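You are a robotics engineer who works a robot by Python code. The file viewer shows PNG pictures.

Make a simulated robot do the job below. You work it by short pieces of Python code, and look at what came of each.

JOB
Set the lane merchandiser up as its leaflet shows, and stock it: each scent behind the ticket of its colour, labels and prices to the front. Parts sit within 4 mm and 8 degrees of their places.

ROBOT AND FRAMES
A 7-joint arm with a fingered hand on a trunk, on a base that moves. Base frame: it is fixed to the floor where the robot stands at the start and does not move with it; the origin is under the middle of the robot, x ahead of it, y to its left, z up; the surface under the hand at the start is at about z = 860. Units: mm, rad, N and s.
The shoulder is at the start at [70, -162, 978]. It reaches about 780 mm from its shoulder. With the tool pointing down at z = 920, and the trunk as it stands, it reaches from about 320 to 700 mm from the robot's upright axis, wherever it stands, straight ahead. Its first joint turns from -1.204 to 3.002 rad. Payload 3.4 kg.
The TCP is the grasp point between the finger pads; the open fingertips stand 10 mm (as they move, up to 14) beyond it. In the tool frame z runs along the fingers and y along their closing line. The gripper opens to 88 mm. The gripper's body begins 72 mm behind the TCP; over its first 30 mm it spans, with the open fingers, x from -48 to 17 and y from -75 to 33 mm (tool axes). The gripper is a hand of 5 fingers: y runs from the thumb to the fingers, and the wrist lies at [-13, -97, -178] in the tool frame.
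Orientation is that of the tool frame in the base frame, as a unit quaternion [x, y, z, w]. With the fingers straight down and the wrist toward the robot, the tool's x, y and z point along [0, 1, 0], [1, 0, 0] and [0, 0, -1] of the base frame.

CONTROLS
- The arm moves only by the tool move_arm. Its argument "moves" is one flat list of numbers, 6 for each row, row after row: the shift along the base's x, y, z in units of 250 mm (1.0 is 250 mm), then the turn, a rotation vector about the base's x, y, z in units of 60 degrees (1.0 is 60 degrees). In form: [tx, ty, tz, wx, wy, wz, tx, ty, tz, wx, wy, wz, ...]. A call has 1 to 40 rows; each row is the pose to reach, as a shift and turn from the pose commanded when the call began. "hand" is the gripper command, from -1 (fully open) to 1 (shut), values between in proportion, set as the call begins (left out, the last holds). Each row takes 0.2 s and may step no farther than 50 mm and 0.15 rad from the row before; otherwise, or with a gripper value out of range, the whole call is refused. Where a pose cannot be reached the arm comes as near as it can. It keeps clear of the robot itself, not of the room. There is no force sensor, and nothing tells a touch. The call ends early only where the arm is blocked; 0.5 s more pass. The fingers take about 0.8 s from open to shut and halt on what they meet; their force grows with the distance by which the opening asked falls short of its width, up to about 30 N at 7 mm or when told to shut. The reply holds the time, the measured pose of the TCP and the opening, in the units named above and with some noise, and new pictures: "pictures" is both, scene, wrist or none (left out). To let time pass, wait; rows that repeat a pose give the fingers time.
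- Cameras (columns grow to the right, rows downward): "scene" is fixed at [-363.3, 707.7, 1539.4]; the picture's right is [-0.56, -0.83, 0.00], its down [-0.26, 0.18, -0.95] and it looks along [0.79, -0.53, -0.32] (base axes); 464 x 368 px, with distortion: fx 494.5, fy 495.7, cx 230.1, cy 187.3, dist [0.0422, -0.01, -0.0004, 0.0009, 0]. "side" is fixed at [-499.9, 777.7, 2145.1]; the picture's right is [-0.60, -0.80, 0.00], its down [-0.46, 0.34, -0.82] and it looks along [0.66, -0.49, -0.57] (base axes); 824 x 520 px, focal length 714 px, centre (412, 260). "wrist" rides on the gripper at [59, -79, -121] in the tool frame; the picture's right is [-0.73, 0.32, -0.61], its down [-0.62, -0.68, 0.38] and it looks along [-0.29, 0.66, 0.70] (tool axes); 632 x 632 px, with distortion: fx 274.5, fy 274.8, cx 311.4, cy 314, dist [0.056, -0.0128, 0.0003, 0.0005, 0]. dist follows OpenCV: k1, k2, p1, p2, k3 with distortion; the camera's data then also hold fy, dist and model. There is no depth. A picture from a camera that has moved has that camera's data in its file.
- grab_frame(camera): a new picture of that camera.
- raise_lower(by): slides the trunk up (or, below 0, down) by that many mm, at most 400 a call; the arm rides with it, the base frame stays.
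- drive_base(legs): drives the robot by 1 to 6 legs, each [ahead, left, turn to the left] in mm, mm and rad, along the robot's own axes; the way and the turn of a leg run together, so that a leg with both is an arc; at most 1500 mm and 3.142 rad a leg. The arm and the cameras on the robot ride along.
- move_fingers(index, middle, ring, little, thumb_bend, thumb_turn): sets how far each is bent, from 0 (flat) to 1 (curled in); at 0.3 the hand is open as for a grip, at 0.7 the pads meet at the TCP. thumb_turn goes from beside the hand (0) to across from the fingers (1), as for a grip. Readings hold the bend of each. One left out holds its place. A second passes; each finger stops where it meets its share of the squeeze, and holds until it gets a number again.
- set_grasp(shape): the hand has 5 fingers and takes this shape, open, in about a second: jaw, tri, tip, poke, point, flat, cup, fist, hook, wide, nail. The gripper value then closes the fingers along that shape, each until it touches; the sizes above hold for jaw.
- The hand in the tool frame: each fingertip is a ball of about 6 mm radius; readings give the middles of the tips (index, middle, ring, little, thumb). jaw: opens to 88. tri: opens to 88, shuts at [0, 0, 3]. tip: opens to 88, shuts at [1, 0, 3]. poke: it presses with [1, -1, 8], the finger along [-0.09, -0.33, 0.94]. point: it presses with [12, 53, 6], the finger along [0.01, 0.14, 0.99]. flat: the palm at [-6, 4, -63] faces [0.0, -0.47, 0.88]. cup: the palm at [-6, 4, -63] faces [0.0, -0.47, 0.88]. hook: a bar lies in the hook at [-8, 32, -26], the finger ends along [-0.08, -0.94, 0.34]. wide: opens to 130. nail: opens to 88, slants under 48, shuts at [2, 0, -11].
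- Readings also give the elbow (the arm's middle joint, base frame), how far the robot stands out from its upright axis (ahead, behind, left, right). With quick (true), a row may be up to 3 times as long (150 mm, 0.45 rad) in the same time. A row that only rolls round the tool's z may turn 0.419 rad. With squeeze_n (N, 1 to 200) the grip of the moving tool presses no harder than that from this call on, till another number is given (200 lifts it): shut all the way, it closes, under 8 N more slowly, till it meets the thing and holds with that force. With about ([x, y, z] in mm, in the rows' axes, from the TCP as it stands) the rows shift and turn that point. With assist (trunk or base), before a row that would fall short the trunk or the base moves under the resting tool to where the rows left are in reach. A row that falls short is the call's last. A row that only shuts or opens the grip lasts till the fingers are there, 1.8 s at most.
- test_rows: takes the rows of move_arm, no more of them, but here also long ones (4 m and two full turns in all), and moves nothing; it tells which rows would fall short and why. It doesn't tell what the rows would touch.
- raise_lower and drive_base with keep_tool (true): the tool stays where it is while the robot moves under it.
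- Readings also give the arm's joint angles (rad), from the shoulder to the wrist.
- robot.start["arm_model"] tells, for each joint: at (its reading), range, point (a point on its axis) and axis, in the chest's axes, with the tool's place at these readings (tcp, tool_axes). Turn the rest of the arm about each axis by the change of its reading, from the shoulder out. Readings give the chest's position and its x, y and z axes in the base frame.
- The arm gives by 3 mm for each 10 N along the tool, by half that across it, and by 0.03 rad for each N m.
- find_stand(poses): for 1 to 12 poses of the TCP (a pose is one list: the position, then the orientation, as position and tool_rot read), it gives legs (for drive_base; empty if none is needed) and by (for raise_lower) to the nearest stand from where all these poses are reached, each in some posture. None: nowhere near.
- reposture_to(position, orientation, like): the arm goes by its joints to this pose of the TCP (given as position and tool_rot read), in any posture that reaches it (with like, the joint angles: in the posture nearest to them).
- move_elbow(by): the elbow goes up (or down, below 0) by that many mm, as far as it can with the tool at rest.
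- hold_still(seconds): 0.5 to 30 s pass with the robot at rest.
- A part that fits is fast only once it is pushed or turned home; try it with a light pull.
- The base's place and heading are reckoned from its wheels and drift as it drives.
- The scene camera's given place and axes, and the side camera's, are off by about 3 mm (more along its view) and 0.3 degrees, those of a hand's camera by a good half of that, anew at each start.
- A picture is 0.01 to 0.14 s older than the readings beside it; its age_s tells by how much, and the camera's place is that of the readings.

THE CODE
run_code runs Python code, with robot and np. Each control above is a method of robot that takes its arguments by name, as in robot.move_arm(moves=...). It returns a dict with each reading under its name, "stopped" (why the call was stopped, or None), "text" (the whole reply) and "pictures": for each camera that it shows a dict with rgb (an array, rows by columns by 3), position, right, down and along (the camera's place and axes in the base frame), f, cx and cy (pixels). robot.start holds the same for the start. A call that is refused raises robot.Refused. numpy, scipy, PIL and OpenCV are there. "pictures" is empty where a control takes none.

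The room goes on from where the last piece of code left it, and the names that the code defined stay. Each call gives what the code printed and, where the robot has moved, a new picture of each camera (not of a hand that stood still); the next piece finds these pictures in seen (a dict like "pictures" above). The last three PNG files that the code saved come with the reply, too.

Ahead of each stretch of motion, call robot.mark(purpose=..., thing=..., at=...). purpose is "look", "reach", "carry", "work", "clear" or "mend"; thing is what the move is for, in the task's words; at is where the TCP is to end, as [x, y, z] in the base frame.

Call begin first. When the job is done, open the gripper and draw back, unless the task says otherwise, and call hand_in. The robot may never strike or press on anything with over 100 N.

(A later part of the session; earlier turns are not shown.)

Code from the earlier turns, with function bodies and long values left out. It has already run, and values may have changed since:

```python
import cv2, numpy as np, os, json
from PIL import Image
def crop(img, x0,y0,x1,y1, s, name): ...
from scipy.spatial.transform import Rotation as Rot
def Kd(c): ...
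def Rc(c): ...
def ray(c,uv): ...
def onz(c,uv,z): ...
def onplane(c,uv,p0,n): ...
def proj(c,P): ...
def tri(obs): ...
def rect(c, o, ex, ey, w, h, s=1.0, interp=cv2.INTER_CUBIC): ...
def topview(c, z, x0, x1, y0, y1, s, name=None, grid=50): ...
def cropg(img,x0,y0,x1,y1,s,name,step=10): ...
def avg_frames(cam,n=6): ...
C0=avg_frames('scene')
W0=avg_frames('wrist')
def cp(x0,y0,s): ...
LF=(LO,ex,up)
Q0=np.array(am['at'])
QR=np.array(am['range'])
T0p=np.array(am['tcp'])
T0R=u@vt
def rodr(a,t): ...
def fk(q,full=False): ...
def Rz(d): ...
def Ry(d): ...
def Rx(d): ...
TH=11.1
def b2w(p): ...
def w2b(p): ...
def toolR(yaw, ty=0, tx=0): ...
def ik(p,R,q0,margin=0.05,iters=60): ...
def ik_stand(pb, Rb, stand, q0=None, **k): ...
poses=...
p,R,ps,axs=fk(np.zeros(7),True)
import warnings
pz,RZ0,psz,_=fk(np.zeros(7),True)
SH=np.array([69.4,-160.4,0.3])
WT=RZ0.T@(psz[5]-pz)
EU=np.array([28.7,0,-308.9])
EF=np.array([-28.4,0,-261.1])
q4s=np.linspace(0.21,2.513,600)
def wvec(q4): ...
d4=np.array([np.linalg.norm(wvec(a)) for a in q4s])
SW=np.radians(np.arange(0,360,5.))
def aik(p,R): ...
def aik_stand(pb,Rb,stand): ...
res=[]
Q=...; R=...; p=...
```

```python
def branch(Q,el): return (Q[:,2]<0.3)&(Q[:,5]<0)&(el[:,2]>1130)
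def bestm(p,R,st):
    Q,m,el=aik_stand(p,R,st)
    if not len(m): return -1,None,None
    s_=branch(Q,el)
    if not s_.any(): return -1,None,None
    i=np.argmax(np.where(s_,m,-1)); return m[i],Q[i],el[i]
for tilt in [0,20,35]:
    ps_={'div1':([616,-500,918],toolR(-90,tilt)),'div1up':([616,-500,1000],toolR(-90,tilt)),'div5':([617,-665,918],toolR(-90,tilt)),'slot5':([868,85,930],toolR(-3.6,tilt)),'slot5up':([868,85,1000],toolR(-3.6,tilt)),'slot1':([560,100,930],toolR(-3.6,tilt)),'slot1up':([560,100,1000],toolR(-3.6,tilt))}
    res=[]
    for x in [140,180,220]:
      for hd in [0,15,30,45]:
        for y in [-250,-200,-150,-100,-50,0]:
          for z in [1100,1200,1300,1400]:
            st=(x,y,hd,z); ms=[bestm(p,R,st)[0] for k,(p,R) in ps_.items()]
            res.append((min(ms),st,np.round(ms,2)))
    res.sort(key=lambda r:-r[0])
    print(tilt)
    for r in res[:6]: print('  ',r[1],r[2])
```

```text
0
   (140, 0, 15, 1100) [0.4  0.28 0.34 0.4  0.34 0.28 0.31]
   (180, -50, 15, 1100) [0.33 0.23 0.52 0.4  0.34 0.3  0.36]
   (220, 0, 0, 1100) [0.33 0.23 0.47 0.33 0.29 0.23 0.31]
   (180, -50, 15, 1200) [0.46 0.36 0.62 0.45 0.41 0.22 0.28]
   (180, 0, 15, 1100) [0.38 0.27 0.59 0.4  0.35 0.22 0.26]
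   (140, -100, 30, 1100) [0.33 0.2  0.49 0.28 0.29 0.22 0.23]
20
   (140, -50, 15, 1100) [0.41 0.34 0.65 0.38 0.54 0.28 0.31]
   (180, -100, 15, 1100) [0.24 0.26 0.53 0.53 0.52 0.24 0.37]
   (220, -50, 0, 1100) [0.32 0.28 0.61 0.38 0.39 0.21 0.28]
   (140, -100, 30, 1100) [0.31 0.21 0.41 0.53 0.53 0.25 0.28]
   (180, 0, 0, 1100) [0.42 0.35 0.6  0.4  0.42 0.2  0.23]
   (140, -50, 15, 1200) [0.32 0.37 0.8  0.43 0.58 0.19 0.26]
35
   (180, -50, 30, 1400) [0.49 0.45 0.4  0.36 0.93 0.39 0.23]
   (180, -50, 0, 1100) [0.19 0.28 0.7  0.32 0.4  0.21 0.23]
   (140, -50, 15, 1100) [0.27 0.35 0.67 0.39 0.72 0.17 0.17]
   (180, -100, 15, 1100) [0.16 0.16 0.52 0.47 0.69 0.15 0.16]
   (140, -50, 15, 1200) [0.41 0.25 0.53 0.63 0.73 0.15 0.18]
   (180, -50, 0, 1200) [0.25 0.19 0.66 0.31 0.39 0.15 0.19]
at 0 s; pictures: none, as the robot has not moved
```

```python
LOG=[]
def brief(r):
    print('t',r['time_s'],'stop',r['stopped'],'p',np.round(r['position'],1),'b',w2b(r['position']).round(1),'w',r['grip_width'],'q',np.round(r['joint angles'],2),'el_b',w2b(r['elbow']).round(),'chest',np.round(r['chest position']))
robot.mark(purpose='look',thing='leaflet',at=[525,-159,1424])
r=robot.raise_lower(by=220); brief(r); print(r['text'])
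W1=avg_frames('wrist',4)
im=rect(W1,LF[0],LF[1],-LF[2],440,320,3.5); Image.fromarray(im).save('a.png')
```

```text
t 3.2 stop None p [ 525.1 -160.1 1423.4] b [ 484.5 -258.2 1423.4] w 87.7 q [ 2.73  0.29 -2.46  0.9   2.41 -1.41  0.31] el_b [ 164. -266. 1465.] chest [   1.   -1. 1199.]
time_s: 3.2
position: [525.1, -160.1, 1423.4]
tool_rot: [0.707, 0.707, 0.0, -0.001]
grip_width: 87.7
shape: jaw
bend: [0.3, 0.3, 0.3, 0.3, 0.3, 0.97]
fingertips: [[4.6, 49.6, 1.5], [-9.2, 50.1, 2.6], [-23.2, 49.7, -0.2], [-35.6, 47.9, -16.3], [-0.2, -49.9, 1.1]]
joint angles: [2.731, 0.286, -2.456, 0.897, 2.41, -1.407, 0.309]
elbow: [211.6, -229.2, 1465.5]
trunk travel left (down, up): [-684.0, 256.0]
robot x, y, heading: [3.2, -4.7, -0.002]
stands out: [589.0, 261.0, 261.0, 306.0]
chest position: [0.9, -1.4, 1199.3]
chest axes: [[1.0, 0.0, -0.0007], [0.0, 1.0, 0.0013], [0.0007, -0.0013, 1.0]]
at 3 s; pictures: scene, wrist, side, a.png
```

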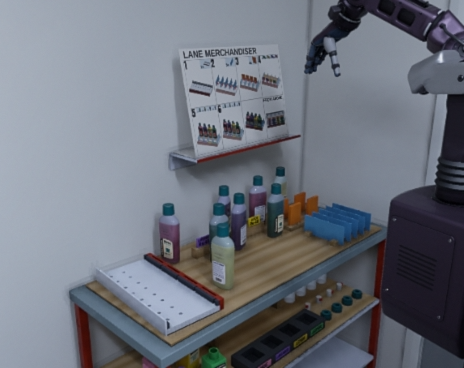

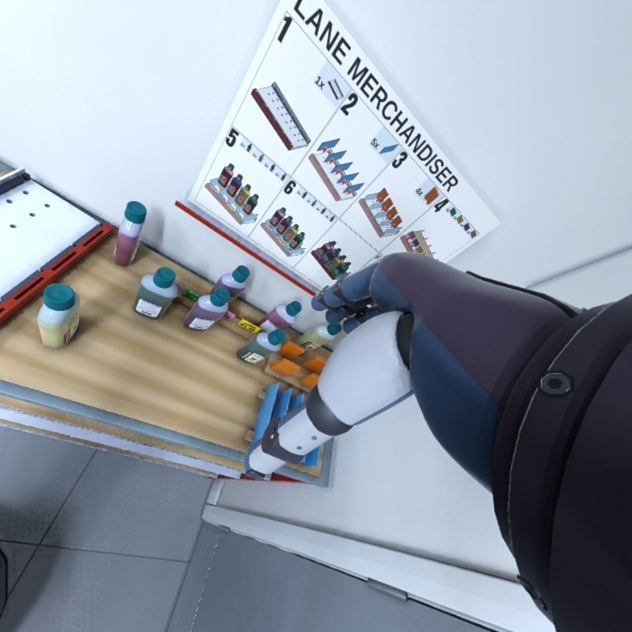

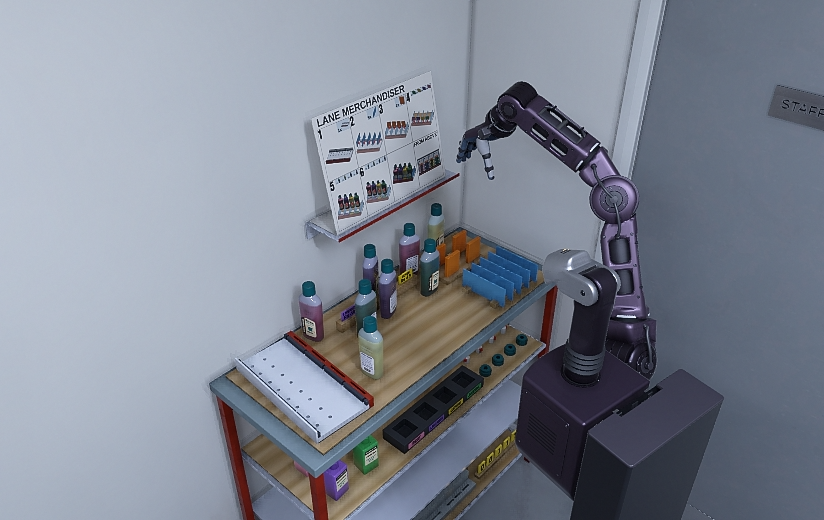

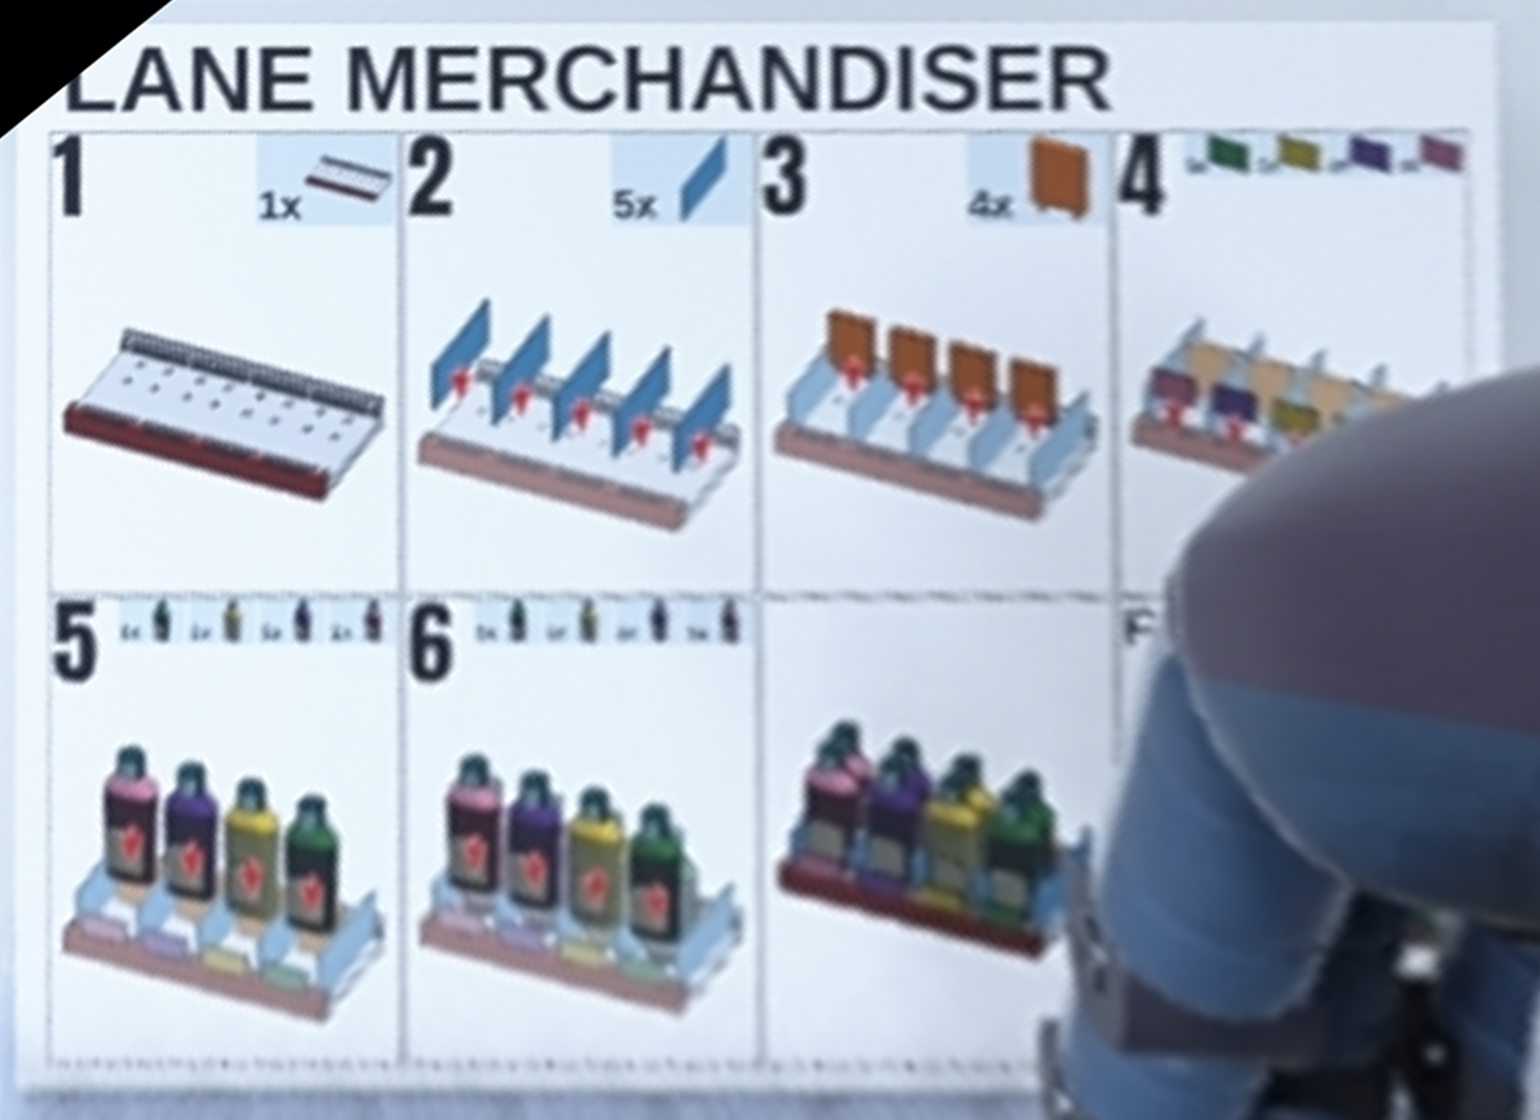

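```python
for i in range(4):
    g=robot.grab_frame(camera='wrist'); c=g['pictures']['wrist']
    print({k:v for k,v in g.items() if k not in('pictures','text')} if i==0 else '', c['position'],np.array(c['along']).tolist(),np.array(c['right']).tolist())
print(g['text'])
for uv in [(6,570),(4,545),(6,595),(0,610)]:
    print(uv,[onz(W1,uv,z).round() for z in (100,200,300)])
S1=avg_frames('side',4); C1=avg_frames('scene',4)
im=cropg(C1['rgb'],290,0,400,100,9,None,10)
u=proj(C1,W1['position']); cv2.circle(im,(int((u[0]-290+.5)*9),int((u[1]+.5)*9)),5,(255,255,0),-1); Image.fromarray(im).save('a.png')
cropg(S1['rgb'],420,200,570,320,9,'b.png',10)
cropg(W1['rgb'],0,150,360,500,4,'c.png',20)
```

```text
{'stopped': None, 'taken': ''} [ 445.7 -100.4 1544.9] [0.6573, -0.2878, -0.6965] [0.3231, -0.7273, 0.6055]
 [ 445.7 -100.4 1544.9] [0.6573, -0.2878, -0.6965] [0.3231, -0.7273, 0.6055]
 [ 445.7 -100.4 1544.9] [0.6573, -0.2878, -0.6965] [0.3231, -0.7273, 0.6055]
 [ 445.7 -100.4 1544.9] [0.6573, -0.2878, -0.6965] [0.3231, -0.7273, 0.6055]
taken
(6, 570) [array([ 203., -162.,  100.]), array([ 220., -157.,  200.]), array([ 237., -153.,  300.])]
(4, 545) [array([ 248., -111.,  100.]), array([ 261., -110.,  200.]), array([ 275., -110.,  300.])]
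(6, 595) [array([ 159., -206.,  100.]), array([ 179., -199.,  200.]), array([ 199., -191.,  300.])]
(0, 610) [array([ 130., -218.,  100.]), array([ 152., -210.,  200.]), array([ 174., -202.,  300.])]
at 3 s; pictures: a.png, b.png, c.png
```

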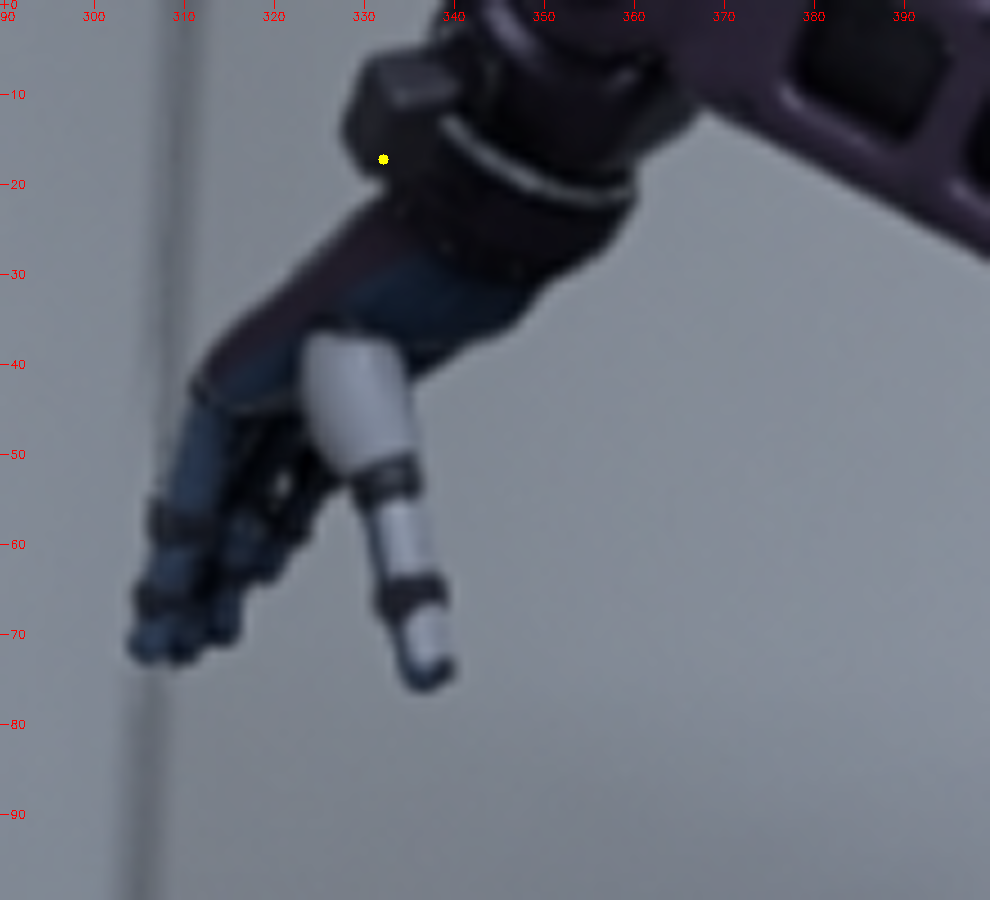

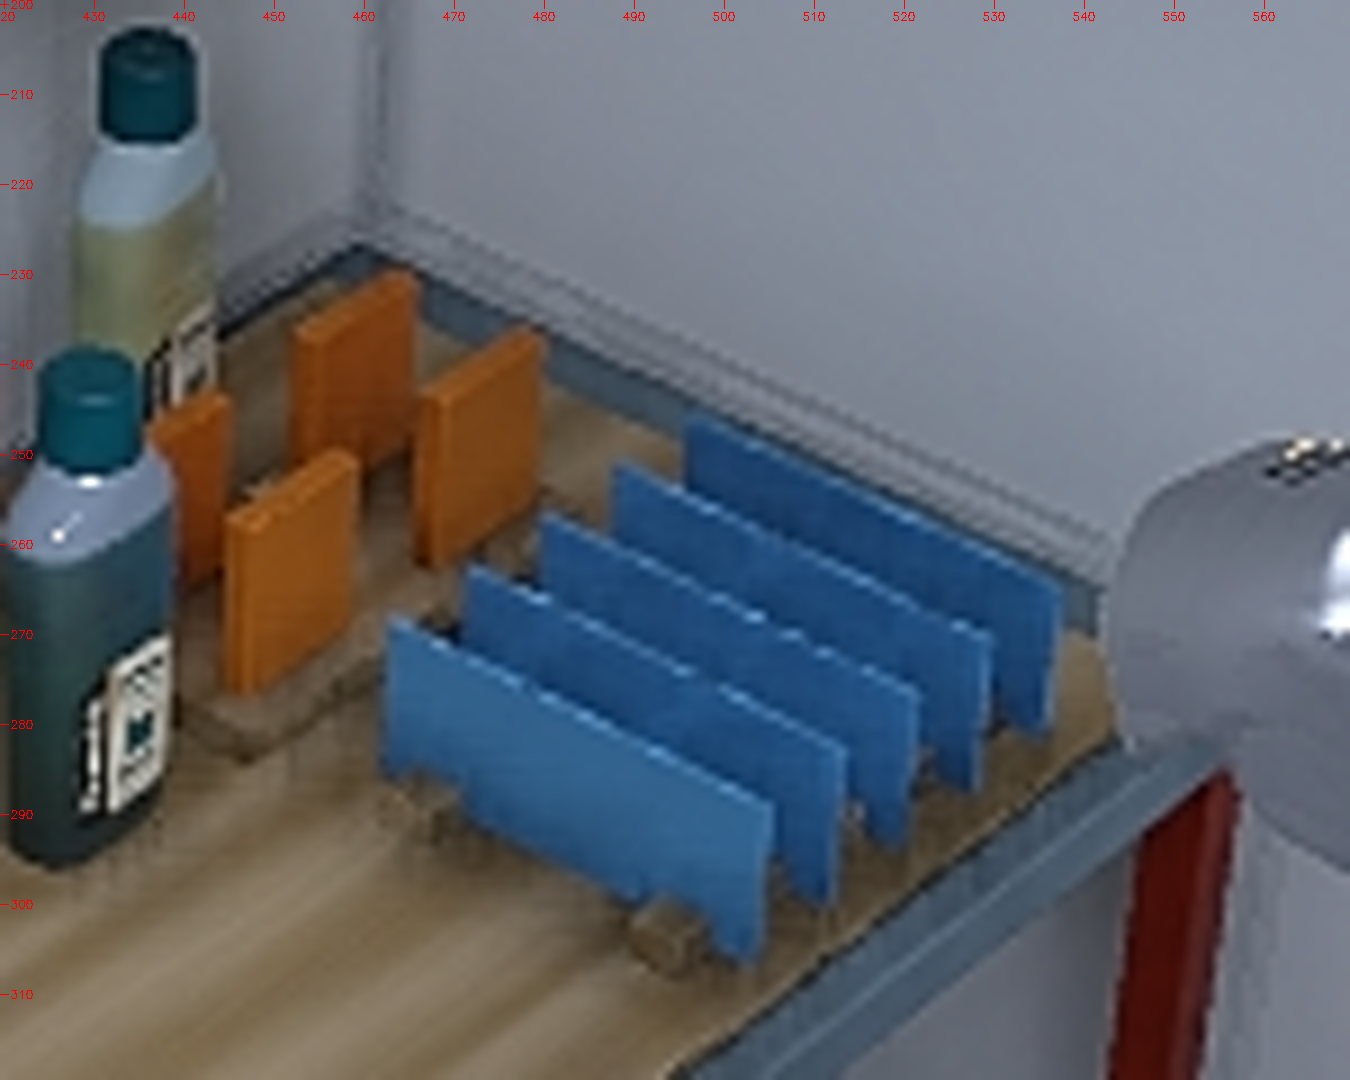

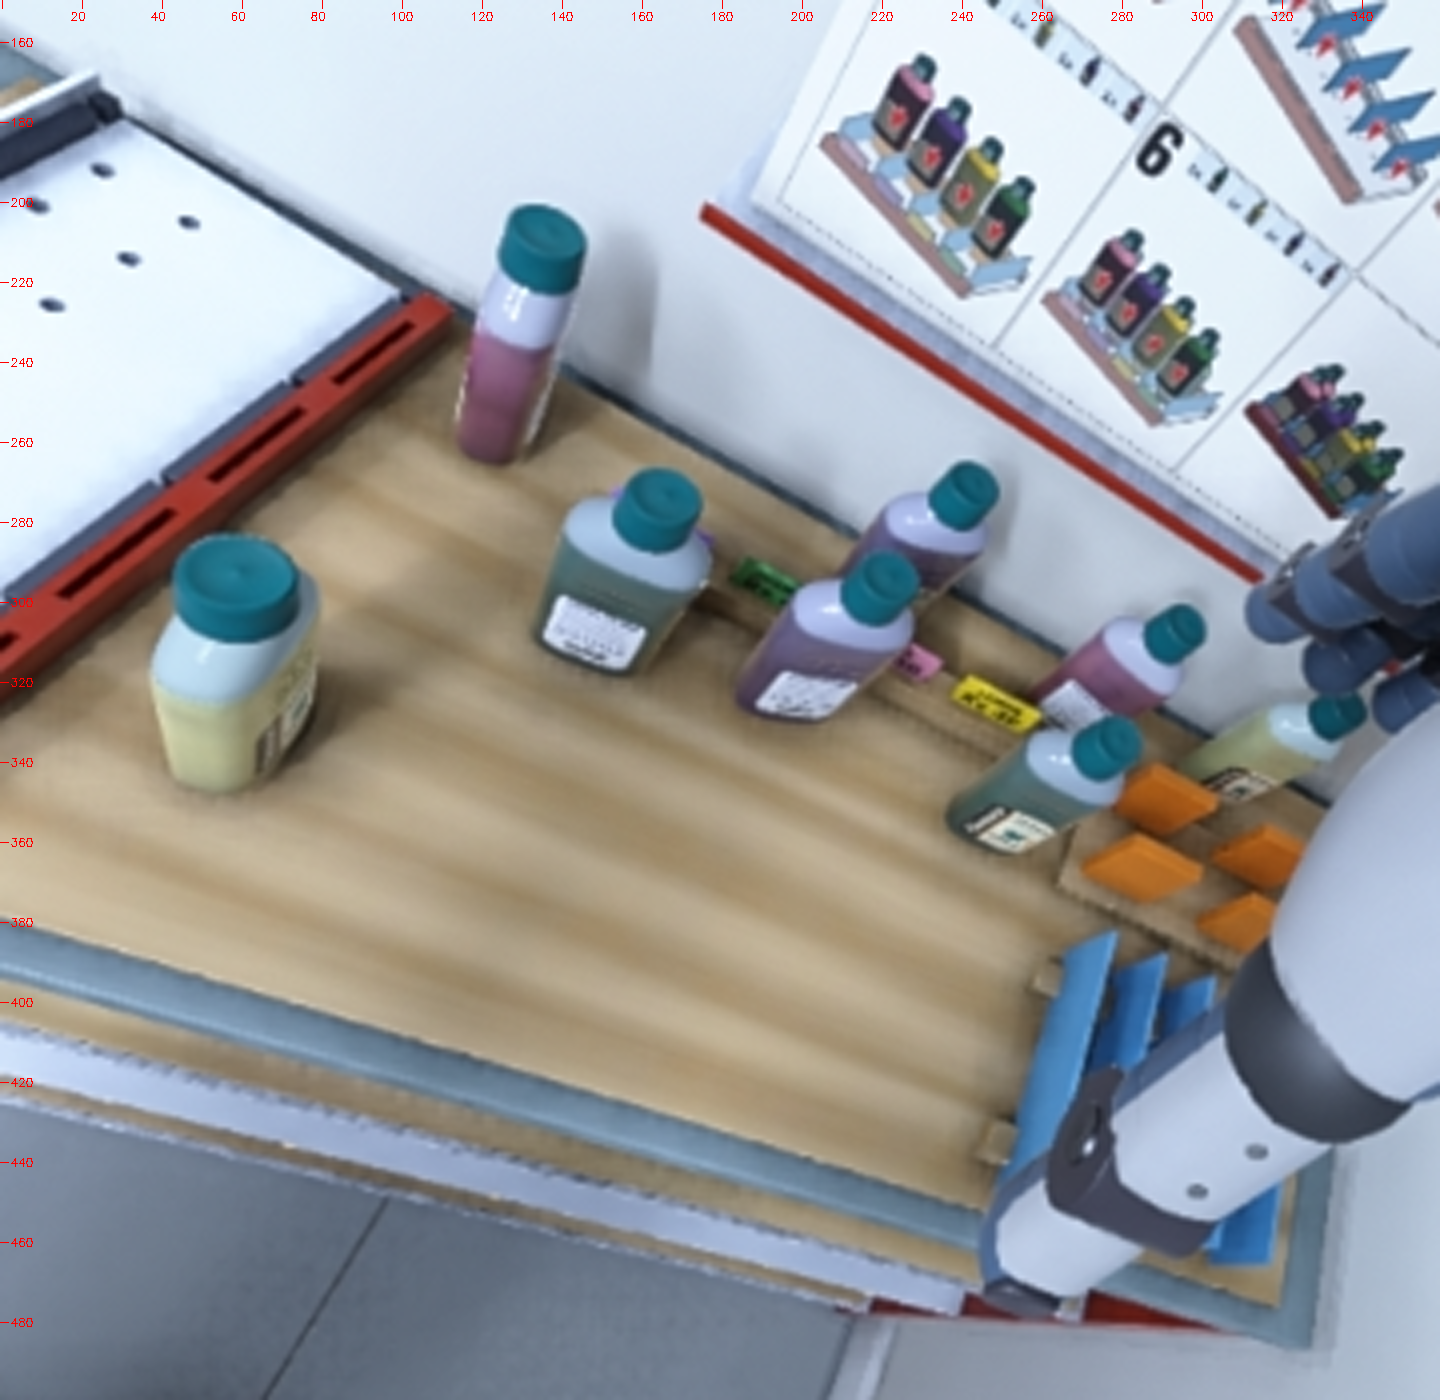

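```python
def arcleg(cur,goal):
    d=np.array(goal[:2])-np.array(cur[:2]); th=goal[2]-cur[2]
    v=Rz(-np.degrees(cur[2]+th/2))[:2,:2]@d
    if abs(th)>1e-4: v*=(th/2)/np.sin(th/2)
    return [float(v[0]),float(v[1]),float(th)]
g=b2w([180,-50,0]); leg=arcleg(r['robot x, y, heading'],[g[0],g[1],np.radians(TH+15)]); print(leg)
robot.mark(purpose='reach',thing='first divider',at=[700,-372,918])
r=robot.drive_base(legs=[leg]); brief(r); print(r['robot x, y, heading'], r['tool_rot'])
W2=avg_frames('wrist',4)
```

```text
[177.7352163044867, -51.06284565691351, 0.45753093477052004]
t 5.3 stop None p [ 726.9   81.4 1424.2] b [ 729.   -60.1 1424.2] w 87.7 q [ 2.73  0.29 -2.46  0.9   2.41 -1.41  0.31] el_b [ 445. -214. 1468.] chest [ 186.   -9. 1199.]
[183.2, -11.0, 0.458] [0.529, 0.849, -0.001, -0.001]
at 5 s; pictures: scene, wrist, side
```

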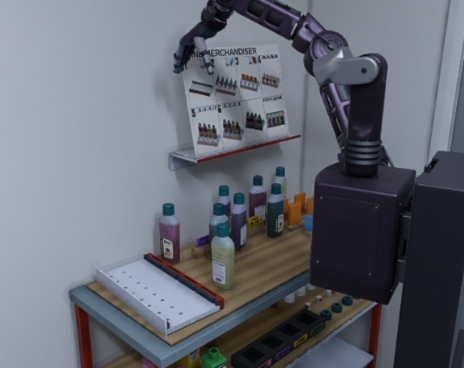

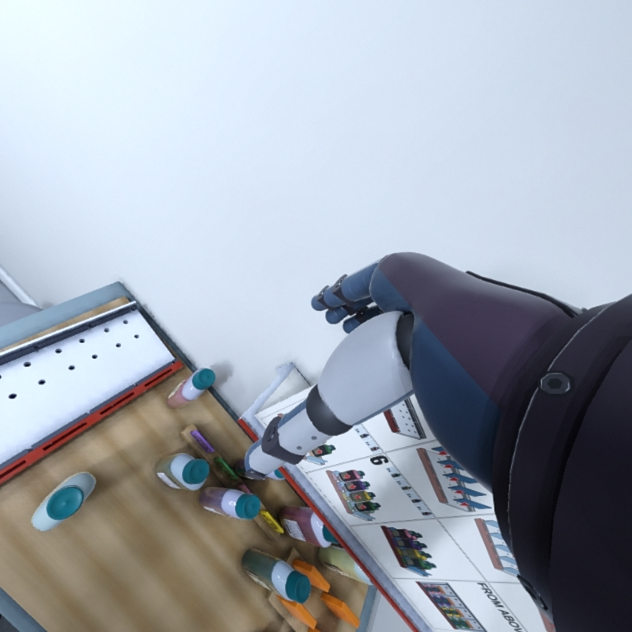

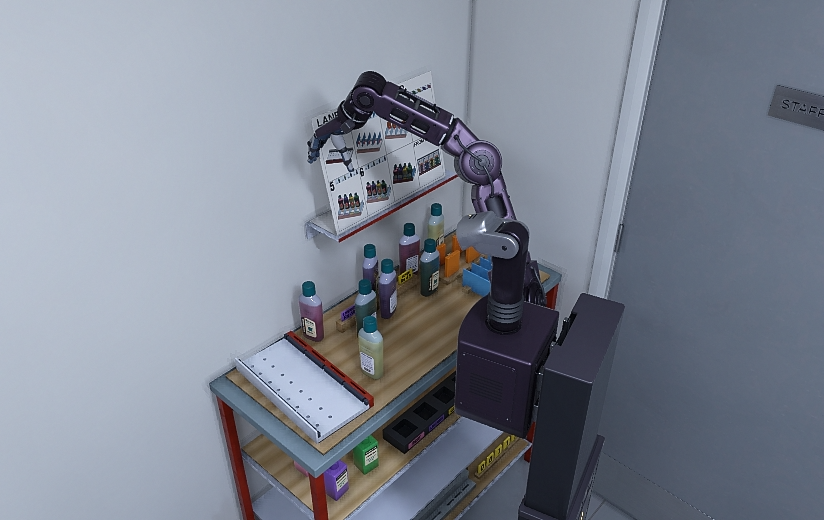

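```python
def btop(c,z,x0,x1,y0,y1,s,name=None,grid=50):
    im=rect(c,b2w([x1,y1,z]),b2w([0,-1,0]),b2w([-1,0,0]),y1-y0,x1-x0,s).copy()
    if grid:
        for x in np.arange(np.ceil(x0/grid)*grid,x1,grid):
            r_=int(round((x1-x)*s)); cv2.line(im,(0,r_),(12,r_),(255,0,0),1); cv2.putText(im,str(int(x)),(14,r_+4),0,0.4,(255,0,0),1)
            for y in np.arange(np.ceil(y0/grid)*grid,y1,grid):
                cv2.drawMarker(im,(int(round((y1-y)*s)),r_),(255,0,0),cv2.MARKER_CROSS,5,1)
        for y in np.arange(np.ceil(y0/grid)*grid,y1,grid):
            c_=int(round((y1-y)*s)); cv2.line(im,(c_,0),(c_,12),(255,0,0),1); cv2.putText(im,str(int(y)),(c_-12,24),0,0.4,(255,0,0),1)
    if name: Image.fromarray(im).save(name)
    return im
btop(W2,885,500,940,-660,240,1.7,'a.png')
btop(W2,1043,500,940,-660,240,1.7,'b.png')
btop(W1,885,500,940,-660,240,1.7,'c.png')
```

```text
at 5 s; pictures: a.png, b.png, c.png
```

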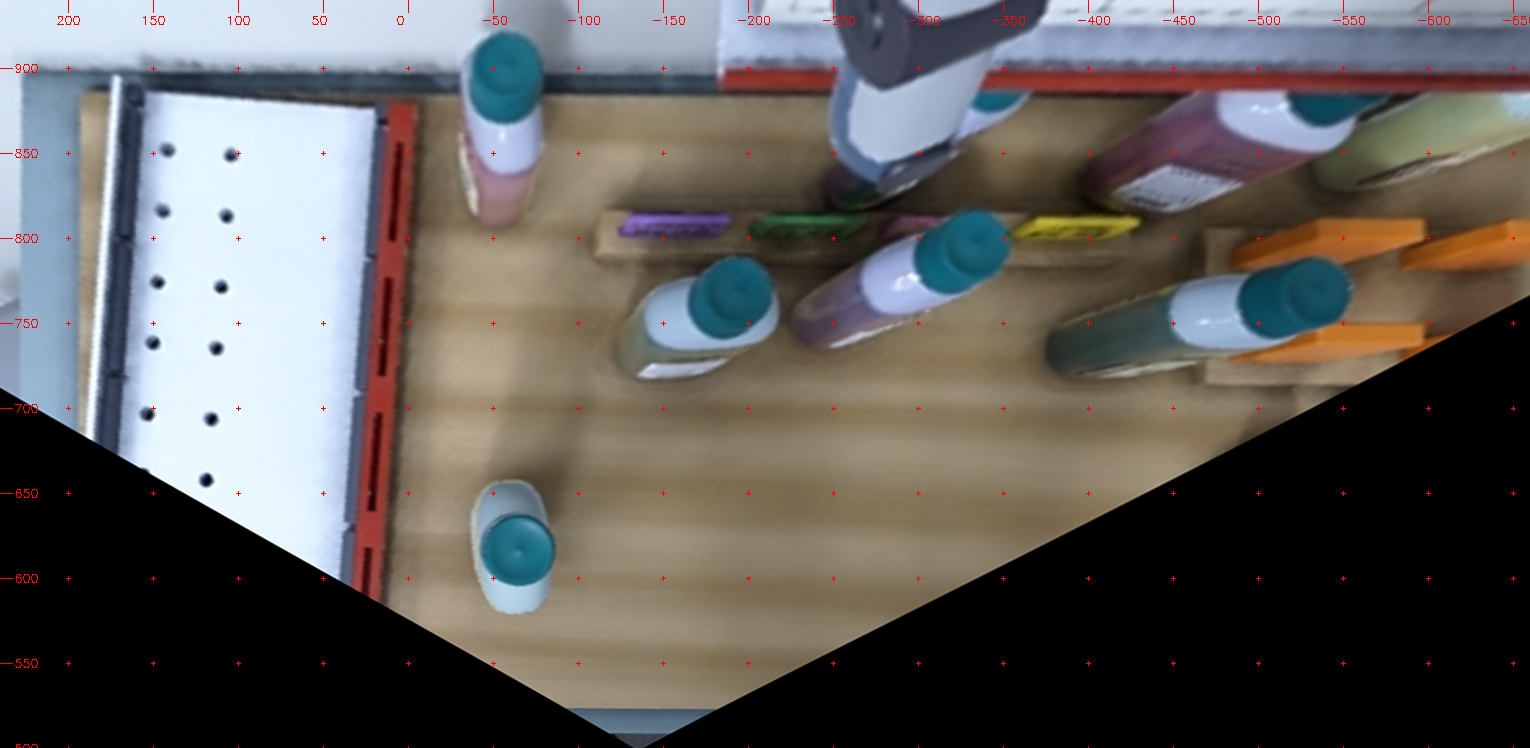

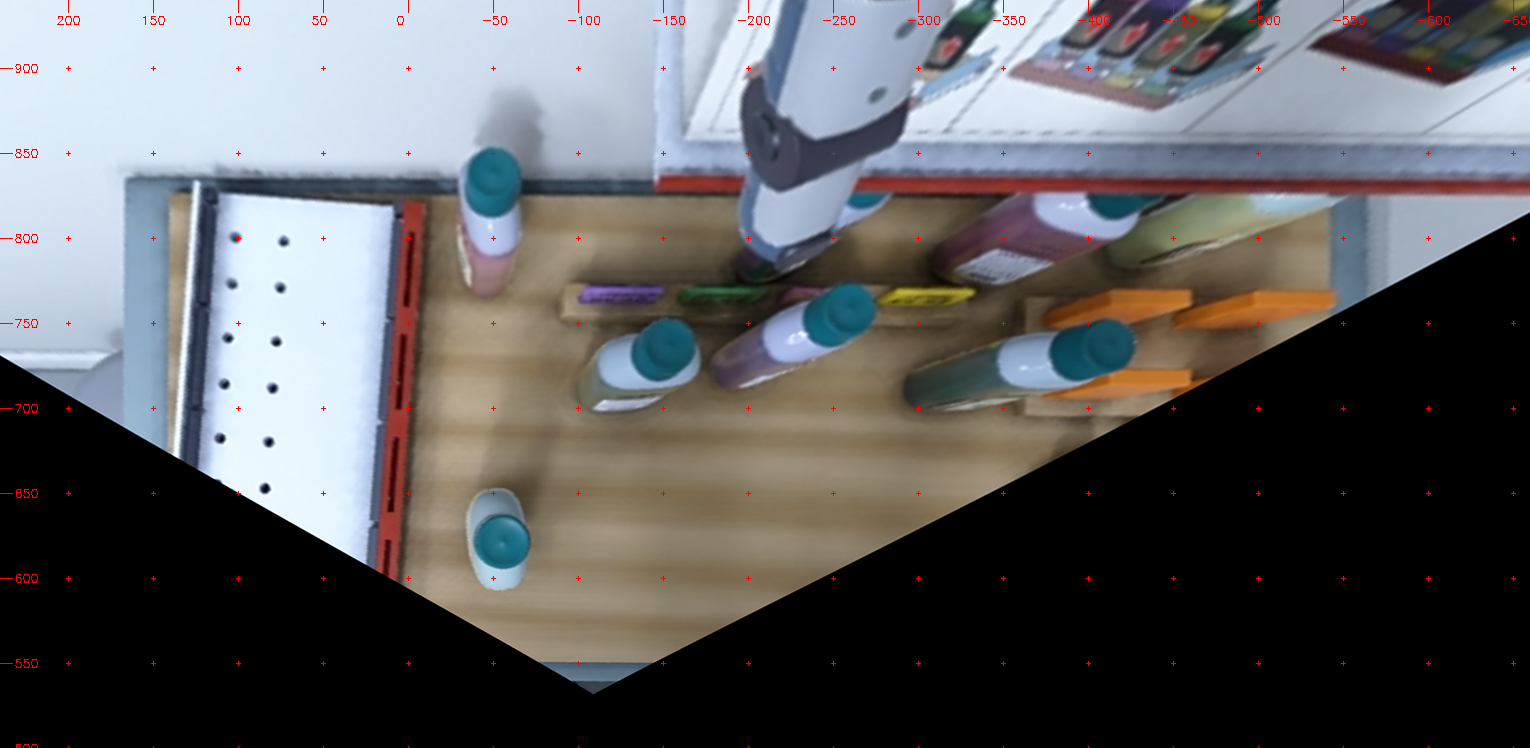

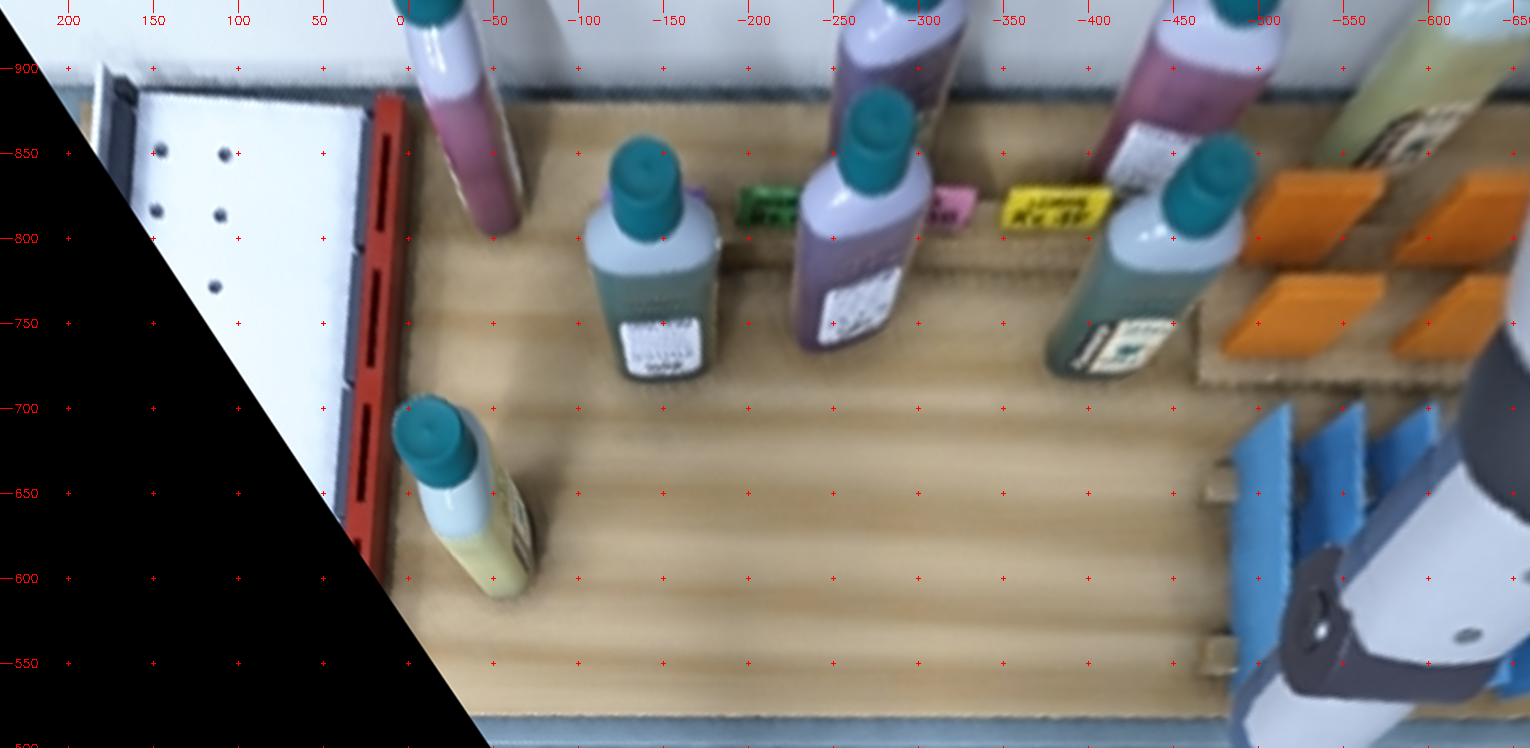

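```python
CAMP=np.array([59,-79,-121.])
def pose_of(r): return np.array(r['position'],float), Rot.from_quat(r['tool_rot']).as_matrix()
def toolview(c,p,R,xt,s=5,y0=-170,y1=90,z0=-230,z1=30):
    im=rect(c,p+R@[xt,y1,z0],R@[0,-1,0],R@[0,0,1],y1-y0,z1-z0,s).copy()
    for z in range(int(np.ceil(z0/20)*20),z1,20):
        for y in range(int(np.ceil(y0/20)*20),y1,20):
            cv2.drawMarker(im,(int((y1-y)*s),int((z-z0)*s)),(255,0,0),cv2.MARKER_CROSS,5,1)
        cv2.putText(im,str(z),(0,int((z-z0)*s)),0,0.4,(255,0,0),1)
    for y in range(int(np.ceil(y0/20)*20),y1,20): cv2.putText(im,str(y),(int((y1-y)*s)-8,12),0,0.4,(255,0,0),1)
    return im
p0,R0_=pose_of(robot.start)
a=toolview(C0,p0,R0_,5,3); p2,R2=pose_of(r); S2=avg_frames('side',4); b=toolview(S2,p2,R2,5,3)
Image.fromarray(np.hstack([a,b])).save('a.png')
# camera in tool frame from the readings
for W,rr in ((W0,robot.start),(W2,r)):
    p,R=pose_of(rr); print(R.T@(W['position']-p)); print((Rc(W)@R).round(4).tolist())
```

```text
[  58.27  -78.73 -121.73]
[[-0.7251, 0.3241, -0.6076], [-0.6248, -0.6805, 0.3827], [-0.2895, 0.6572, 0.6959]]
[  57.55  -79.73 -120.14]
[[-0.7264, 0.3226, -0.6068], [-0.6235, -0.6808, 0.3844], [-0.2891, 0.6576, 0.6957]]
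at 5 s; pictures: a.png
```

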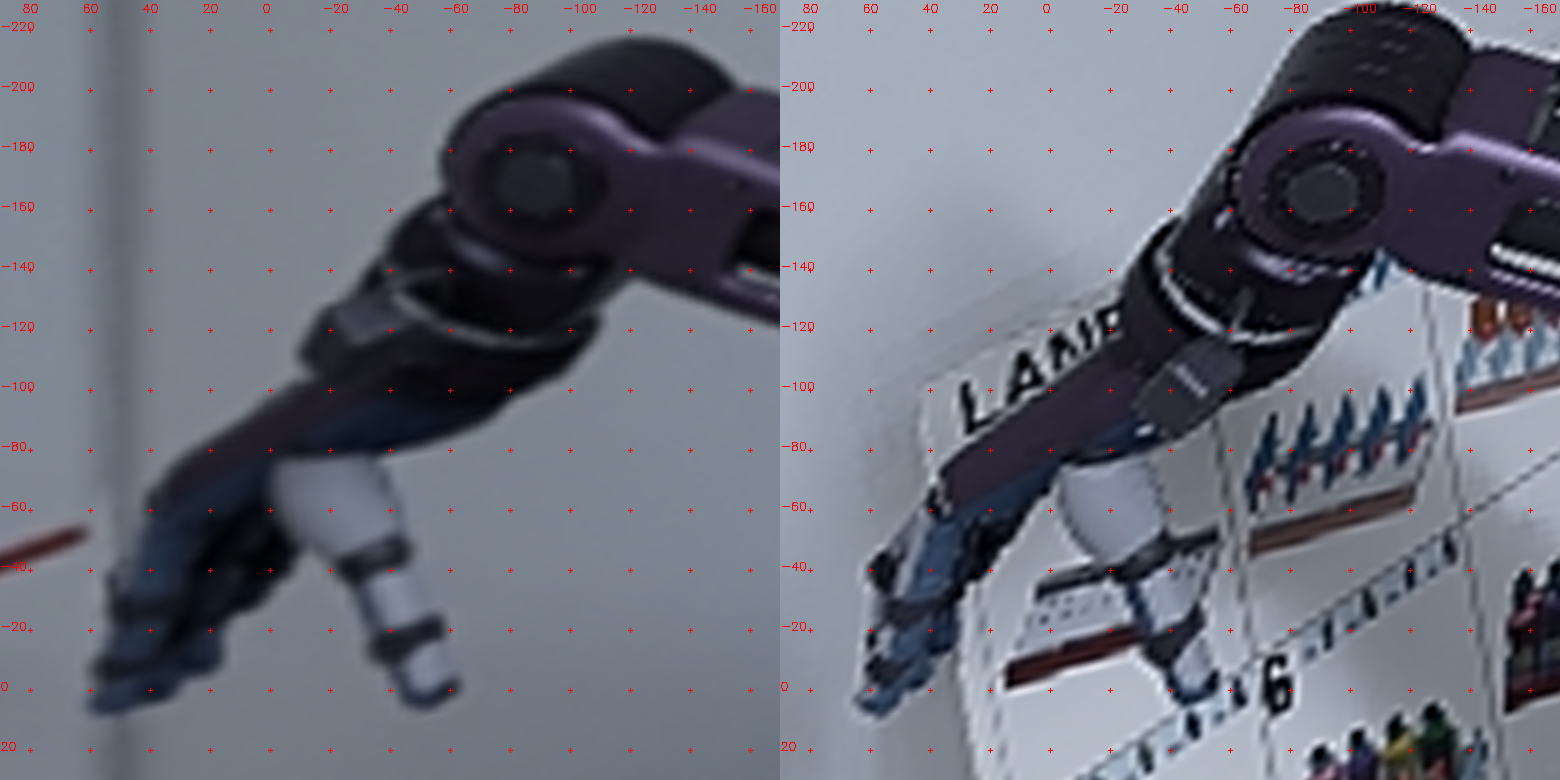

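```python
from scipy.spatial.transform import Slerp
from scipy.ndimage import gaussian_filter1d
BW=Rz(TH)
cur=r
def bpose(r):
    p,R=pose_of(r); return BW.T@p, BW.T@R
CMD=list(bpose(cur))
def make_path(wps,start=None,vmax=42.,wmax=0.13,acc=14.,blend=45.,vend=None):
    # wps: list of (p,R[,blend]) in the bench frame -> list of poses, one per row
    st=CMD if start is None else start
    P=[np.array(st[0],float)]+[np.array(w[0],float) for w in wps]; Rr=[Rot.from_matrix(st[1])]+[Rot.from_matrix(w[1]) for w in wps]
    bl=[0]+[(w[2] if len(w)>2 else blend) for w in wps]; bl[-1]=0
    k=vmax/wmax
    L=[max(np.linalg.norm(P[i+1]-P[i]),k*(Rr[i+1]*Rr[i].inv()).magnitude(),1e-6) for i in range(len(P)-1)]
    def at(i,f): return P[i]+(P[i+1]-P[i])*f, Rot.from_rotvec((Rr[i+1]*Rr[i].inv()).as_rotvec()*f)*Rr[i]
    def mix(a,b,f): return a[0]+(b[0]-a[0])*f, Rot.from_rotvec((b[1]*a[1].inv()).as_rotvec()*f)*a[1]
    D=[]; n=len(L)
    for i in range(n):
        f0=min(bl[i]/L[i],0.5 if i<n-1 else 0.9) if i>0 else 0; f1=1-(min(bl[i+1]/L[i],0.5 if i>0 else 0.9) if i<n-1 else 0)
        for f in np.linspace(f0,f1,max(2,int(L[i]*(f1-f0)/3))): D.append(at(i,f))
        if i<n-1:
            g=min(bl[i+1]/L[i+1],0.5 if i+1<n-1 else 0.9); a=at(i,f1); b=(P[i+1],Rr[i+1]); c=at(i+1,g)
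            for t in np.linspace(0,1,25)[1:-1]: D.append(mix(mix(a,b,t),mix(b,c,t),t))
    ds=np.array([max(np.linalg.norm(D[i+1][0]-D[i][0]),k*(D[i+1][1]*D[i][1].inv()).magnitude(),1e-7) for i in range(len(D)-1)])
    s=np.r_[0,np.cumsum(ds)]; S=s[-1]
    ss=np.linspace(0,S,2000); sm=(ss[1:]+ss[:-1])/2
    v=np.minimum(vmax,np.minimum(np.sqrt(2*acc*sm),np.sqrt(2*acc*(S-sm))))
    if vend is not None:
        dist,ve=vend; v=np.minimum(v,np.sqrt(ve**2+2*acc*np.maximum(0,S-dist-sm)))
    t=np.r_[0,np.cumsum(np.diff(ss)/v)]; N=max(1,int(np.ceil(t[-1])))
    out=[]
    for sj in np.interp(np.arange(1,N+1)*t[-1]/N,t,ss):
        i=min(np.searchsorted(s,sj,side='right')-1,len(ds)-1); m=mix(D[i],D[i+1],np.clip((sj-s[i])/ds[i],0,1)); out.append((m[0],m[1].as_matrix()))
    return out
def rows_of(path,start=None):
    st=CMD if start is None else start; rows=[]
    for p,R in path:
        rows+=list(BW@(p-st[0])/250)+list(BW@Rot.from_matrix(R@st[1].T).as_rotvec()/np.radians(60))
    return [float(x) for x in rows]
# ---- clearance model (bench frame)
BOT={'pink1':[839,-49],'yel1':[621,-55],'green1':[737,-150],'purp1':[758,-257],'purp2':[843,-275],'pink2':[840,-432],'green2':[742,-415],'yel2':[862,-580]}
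BYAW={'pink1':90,'yel1':-80,'green1':5,'purp1':20,'purp2':200,'pink2':5,'green2':190,'yel2':195}  # where the front label faces
WALLX=912; WALLY=-775
def sd_box(P,lo,hi):
    c=(np.array(lo)+hi)/2; h=(np.array(hi)-lo)/2; q=np.abs(P-c)-h
    return np.linalg.norm(np.maximum(q,0),axis=1)+np.minimum(q.max(1),0)
def sd_bottle(P,xy,yaw,z0=861):
    Q=(P-[xy[0],xy[1],z0])@Rz(yaw)
    dr=np.hypot(Q[:,0],np.maximum(np.abs(Q[:,1])-14,0))-19; dz=Q[:,2]-143
    d1=np.hypot(np.maximum(dr,0),np.maximum(dz,0))+np.minimum(np.maximum(dr,dz),0)
    dr=np.hypot(Q[:,0],Q[:,1])-17; dz=Q[:,2]-184
    d2=np.hypot(np.maximum(dr,0),np.maximum(dz,0))+np.minimum(np.maximum(dr,dz),0)
    return np.minimum(d1,d2)
def scene_sd(P,skip=()):
    d={'wall':WALLX-P[:,0],'rwall':P[:,1]-WALLY,'ledge':sd_box(P,[785,-600,1155],[925,-110,1180]),'leaf':sd_box(P,[800,-550,1170],[925,-125,1475]),
       'brkL':sd_box(P,[830,-125,1115],[925,-110,1160]),'brkR':sd_box(P,[830,-600,1115],[925,-585,1160]),'top':sd_box(P,[505,-760,830],[925,245,861])}
    for k,xy in BOT.items(): d[k]=sd_bottle(P,xy,BYAW[k])
    return {k:v for k,v in d.items() if k not in skip}
def hand_spheres(w=30.):
    S=[]; f=w/88
    for x,xk,zt in ((5,9,3),(-9,-7,3),(-23,-23,0),(-36,-39,-12)):
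        yt=6+w/2
        for t in np.linspace(0,1,6):
            y=(1-t)**2*yt+2*t*(1-t)*(22+28*f)+t*t*24; z=(1-t)**2*zt+2*t*(1-t)*(-25)+t*t*-66
            S.append([x+(xk-x)*t,y,z,6.5+3*t])
        for t in np.linspace(0.2,1,4): S.append([xk*0.85-2,24-65*t,-68-40*t,13+4*t])
    for t in np.linspace(0,1,6): S.append([0,(1-t)*(-7-w/2)+t*-20-8*np.sin(np.pi*t)*(1-f),3-68*t,7+10*t])
    for t in (0,25,50): S.append([-13,-97+0.6*t,-178+0.8*t,47 if t==0 else 42])
    S.append([-13,-56,-122,38]); S.append([60,-83,-126,23]); S.append([35,-80,-130,20])
    return np.array(S)
def chest_T(r=None):
    r=cur if r is None else r
    return BW.T@np.array(r['chest position']), BW.T@np.array(r['chest axes']).T
def follow(path,q0=None,ch=None):
    # my guess of the joint path: nearest posture, pulled away from the limits
    o,Rch=chest_T() if ch is None else ch; q=np.array(cur['joint angles'] if q0 is None else q0); out=[]
    for p,R in path:
        Q,m,el=aik(Rch.T@(p-o),Rch.T@R)
        if not len(m): out.append((None,-1,None,0)); continue
        cost=((Q-q)**2).sum(1)+0.02/(m+0.02); i=np.argmin(cost); dq=np.abs(Q[i]-q).max(); q=Q[i]; out.append((q,m[i],Rch@el[i]+o,dq))
    return out
def clear(path,w=30,held=None,skip=(),verbose=True,q0=None,ch=None):
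    H=hand_spheres(w); best={}; F=follow(path,q0,ch)
    for i,(p,R) in enumerate(path):
        parts={'hand':H}
        if held is not None: parts['held']=held
        for nm,Sx in parts.items():
            for k,d in scene_sd(Sx[:,:3]@R.T+p,skip).items():
                v=(d-Sx[:,3]).min()
                if v<best.get((nm,k),(1e9,))[0]: best[(nm,k)]=(v,i)
        if F[i][0] is not None:
            wr=p+R@WT; A=np.array([wr+(F[i][2]-wr)*t for t in np.linspace(0.15,1,7)]); rad=np.r_[[42]*6,62]
            for k,d in scene_sd(A,skip).items():
                v=(d-rad).min()
                if v<best.get(('arm',k),(1e9,))[0]: best[('arm',k)]=(v,i)
    b=sorted(best.items(),key=lambda kv:kv[1][0])[:6]
    if verbose:
        print('rows',len(path),'clear:',', '.join(f"{a}-{k} {v:.0f}@{i}" for (a,k),(v,i) in b))
        print('  min margin %.2f, max dq %.2f'%(min(f[1] for f in F),max(f[3] for f in F)),'q end',F[-1][0],'elbow',None if F[-1][2] is None else F[-1][2].round())
    return b[0][1][0]
def test(path):
    t=robot.test_rows(moves=rows_of(path))['text']; print('  test:',t.split('fingertips')[0].strip()); return t.startswith('every row')
def run(path,**kw):
    global cur,CMD
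    for i in range(0,len(path),40):
        seg=path[i:i+40]; cur=robot.move_arm(moves=rows_of(seg),**kw); CMD=[seg[-1][0].copy(),seg[-1][1].copy()]
        p,R=bpose(cur); e=p-CMD[0]; er=np.degrees(Rot.from_matrix(R@CMD[1].T).as_rotvec())
        print(f"t {cur['time_s']} stop {cur['stopped']} b {p.round(1)} err {e.round(1)} {er.round(2)} w {cur['grip_width']} q {np.round(cur['joint angles'],2)} el {w2b(cur['elbow']).round()} ch {cur['chest position'][2]}")
        LOG.append((cur,CMD))
        if cur['stopped'] or np.linalg.norm(e)>8:
            print(cur['text']); raise RuntimeError('move fell short')
    return cur
def mark(purpose,thing,pb): robot.mark(purpose=purpose,thing=thing,at=[float(x) for x in b2w(pb).round(1)])
def hv(w): return float(1-2*w/88)
path=make_path([([660,-250,1230],toolR(-40),120),([614,-470,1080],toolR(-90),80),([614,-498,1000],toolR(-90))])
clear(path,88); test(path)
for f in follow(path): print(f[0],round(f[1],2),f[2].round())
```

```text
rows 19 clear: hand-leaf 23@1, hand-green2 73@18, hand-ledge 88@16, hand-wall 121@0, hand-top 129@18, hand-pink2 147@18
  min margin 0.02, max dq 3.05 q end [-0.21  2.21 -0.56  1.89  1.39 -1.02  2.27] elbow [ 415. -413. 1362.]
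  test: would fall short: row 7, 8, 9, 10, 11, 12, 13, 14, 15, 16, 17, 18, 19 (row 7: joint 1, 3, 6 at its end (1 is at the shoulder); short by 28.0 mm and 0.105 rad; another posture of the arm reaches the last pose; with assist the robot looks for a place from which the rows are in reach)
[ 2.76  0.28 -2.53  0.94  2.46 -1.37  0.31] 0.04 [ 437. -214. 1470.]
[ 2.79  0.35 -2.48  1.08  2.33 -1.35  0.45] 0.06 [ 433. -237. 1468.]
[ 2.83  0.45 -2.44  1.26  2.19 -1.34  0.64] 0.07 [ 426. -267. 1464.]
[ 2.9   0.51 -2.51  1.44  2.11 -1.31  0.82] 0.06 [ 412. -289. 1462.]
[ 2.92  0.61 -2.49  1.6   1.98 -1.36  1.02] 0.05 [ 410. -316. 1451.]
[-0.13  2.54  0.49  1.72  1.97 -1.29  1.15] 0.02 [ 390. -323. 1456.]
[-0.08  2.51  0.4   1.84  1.91 -1.29  1.3 ] 0.05 [ 381. -336. 1451.]
[-0.04  2.49  0.31  1.93  1.85 -1.3   1.44] 0.08 [ 374. -347. 1447.]
[-0.01  2.47  0.21  2.    1.8  -1.3   1.57] 0.1 [ 368. -356. 1443.]
[ 0.02  2.45  0.1   2.05  1.75 -1.29  1.68] 0.12 [ 363. -363. 1439.]
[ 0.04  2.44 -0.02  2.08  1.7  -1.28  1.78] 0.13 [ 361. -369. 1435.]
[ 0.05  2.43 -0.14  2.09  1.66 -1.26  1.87] 0.14 [ 361. -374. 1431.]
[ 0.04  2.42 -0.25  2.08  1.62 -1.23  1.96] 0.15 [ 363. -378. 1426.]
[ 0.01  2.41 -0.36  2.05  1.6  -1.2   2.03] 0.16 [ 369. -382. 1421.]
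[ 0.    2.32 -0.43  2.    1.53 -1.22  2.1 ] 0.19 [ 375. -401. 1401.]
[-0.06  2.29 -0.5   1.96  1.49 -1.15  2.17] 0.26 [ 389. -405. 1389.]
[-0.14  2.25 -0.54  1.92  1.44 -1.08  2.23] 0.31 [ 403. -409. 1376.]
[-0.19  2.22 -0.55  1.9   1.41 -1.04  2.26] 0.34 [ 412. -412. 1366.]
[-0.21  2.21 -0.56  1.89  1.39 -1.02  2.27] 0.35 [ 415. -413. 1362.]
at 5 s; pictures: scene, wrist, side
```

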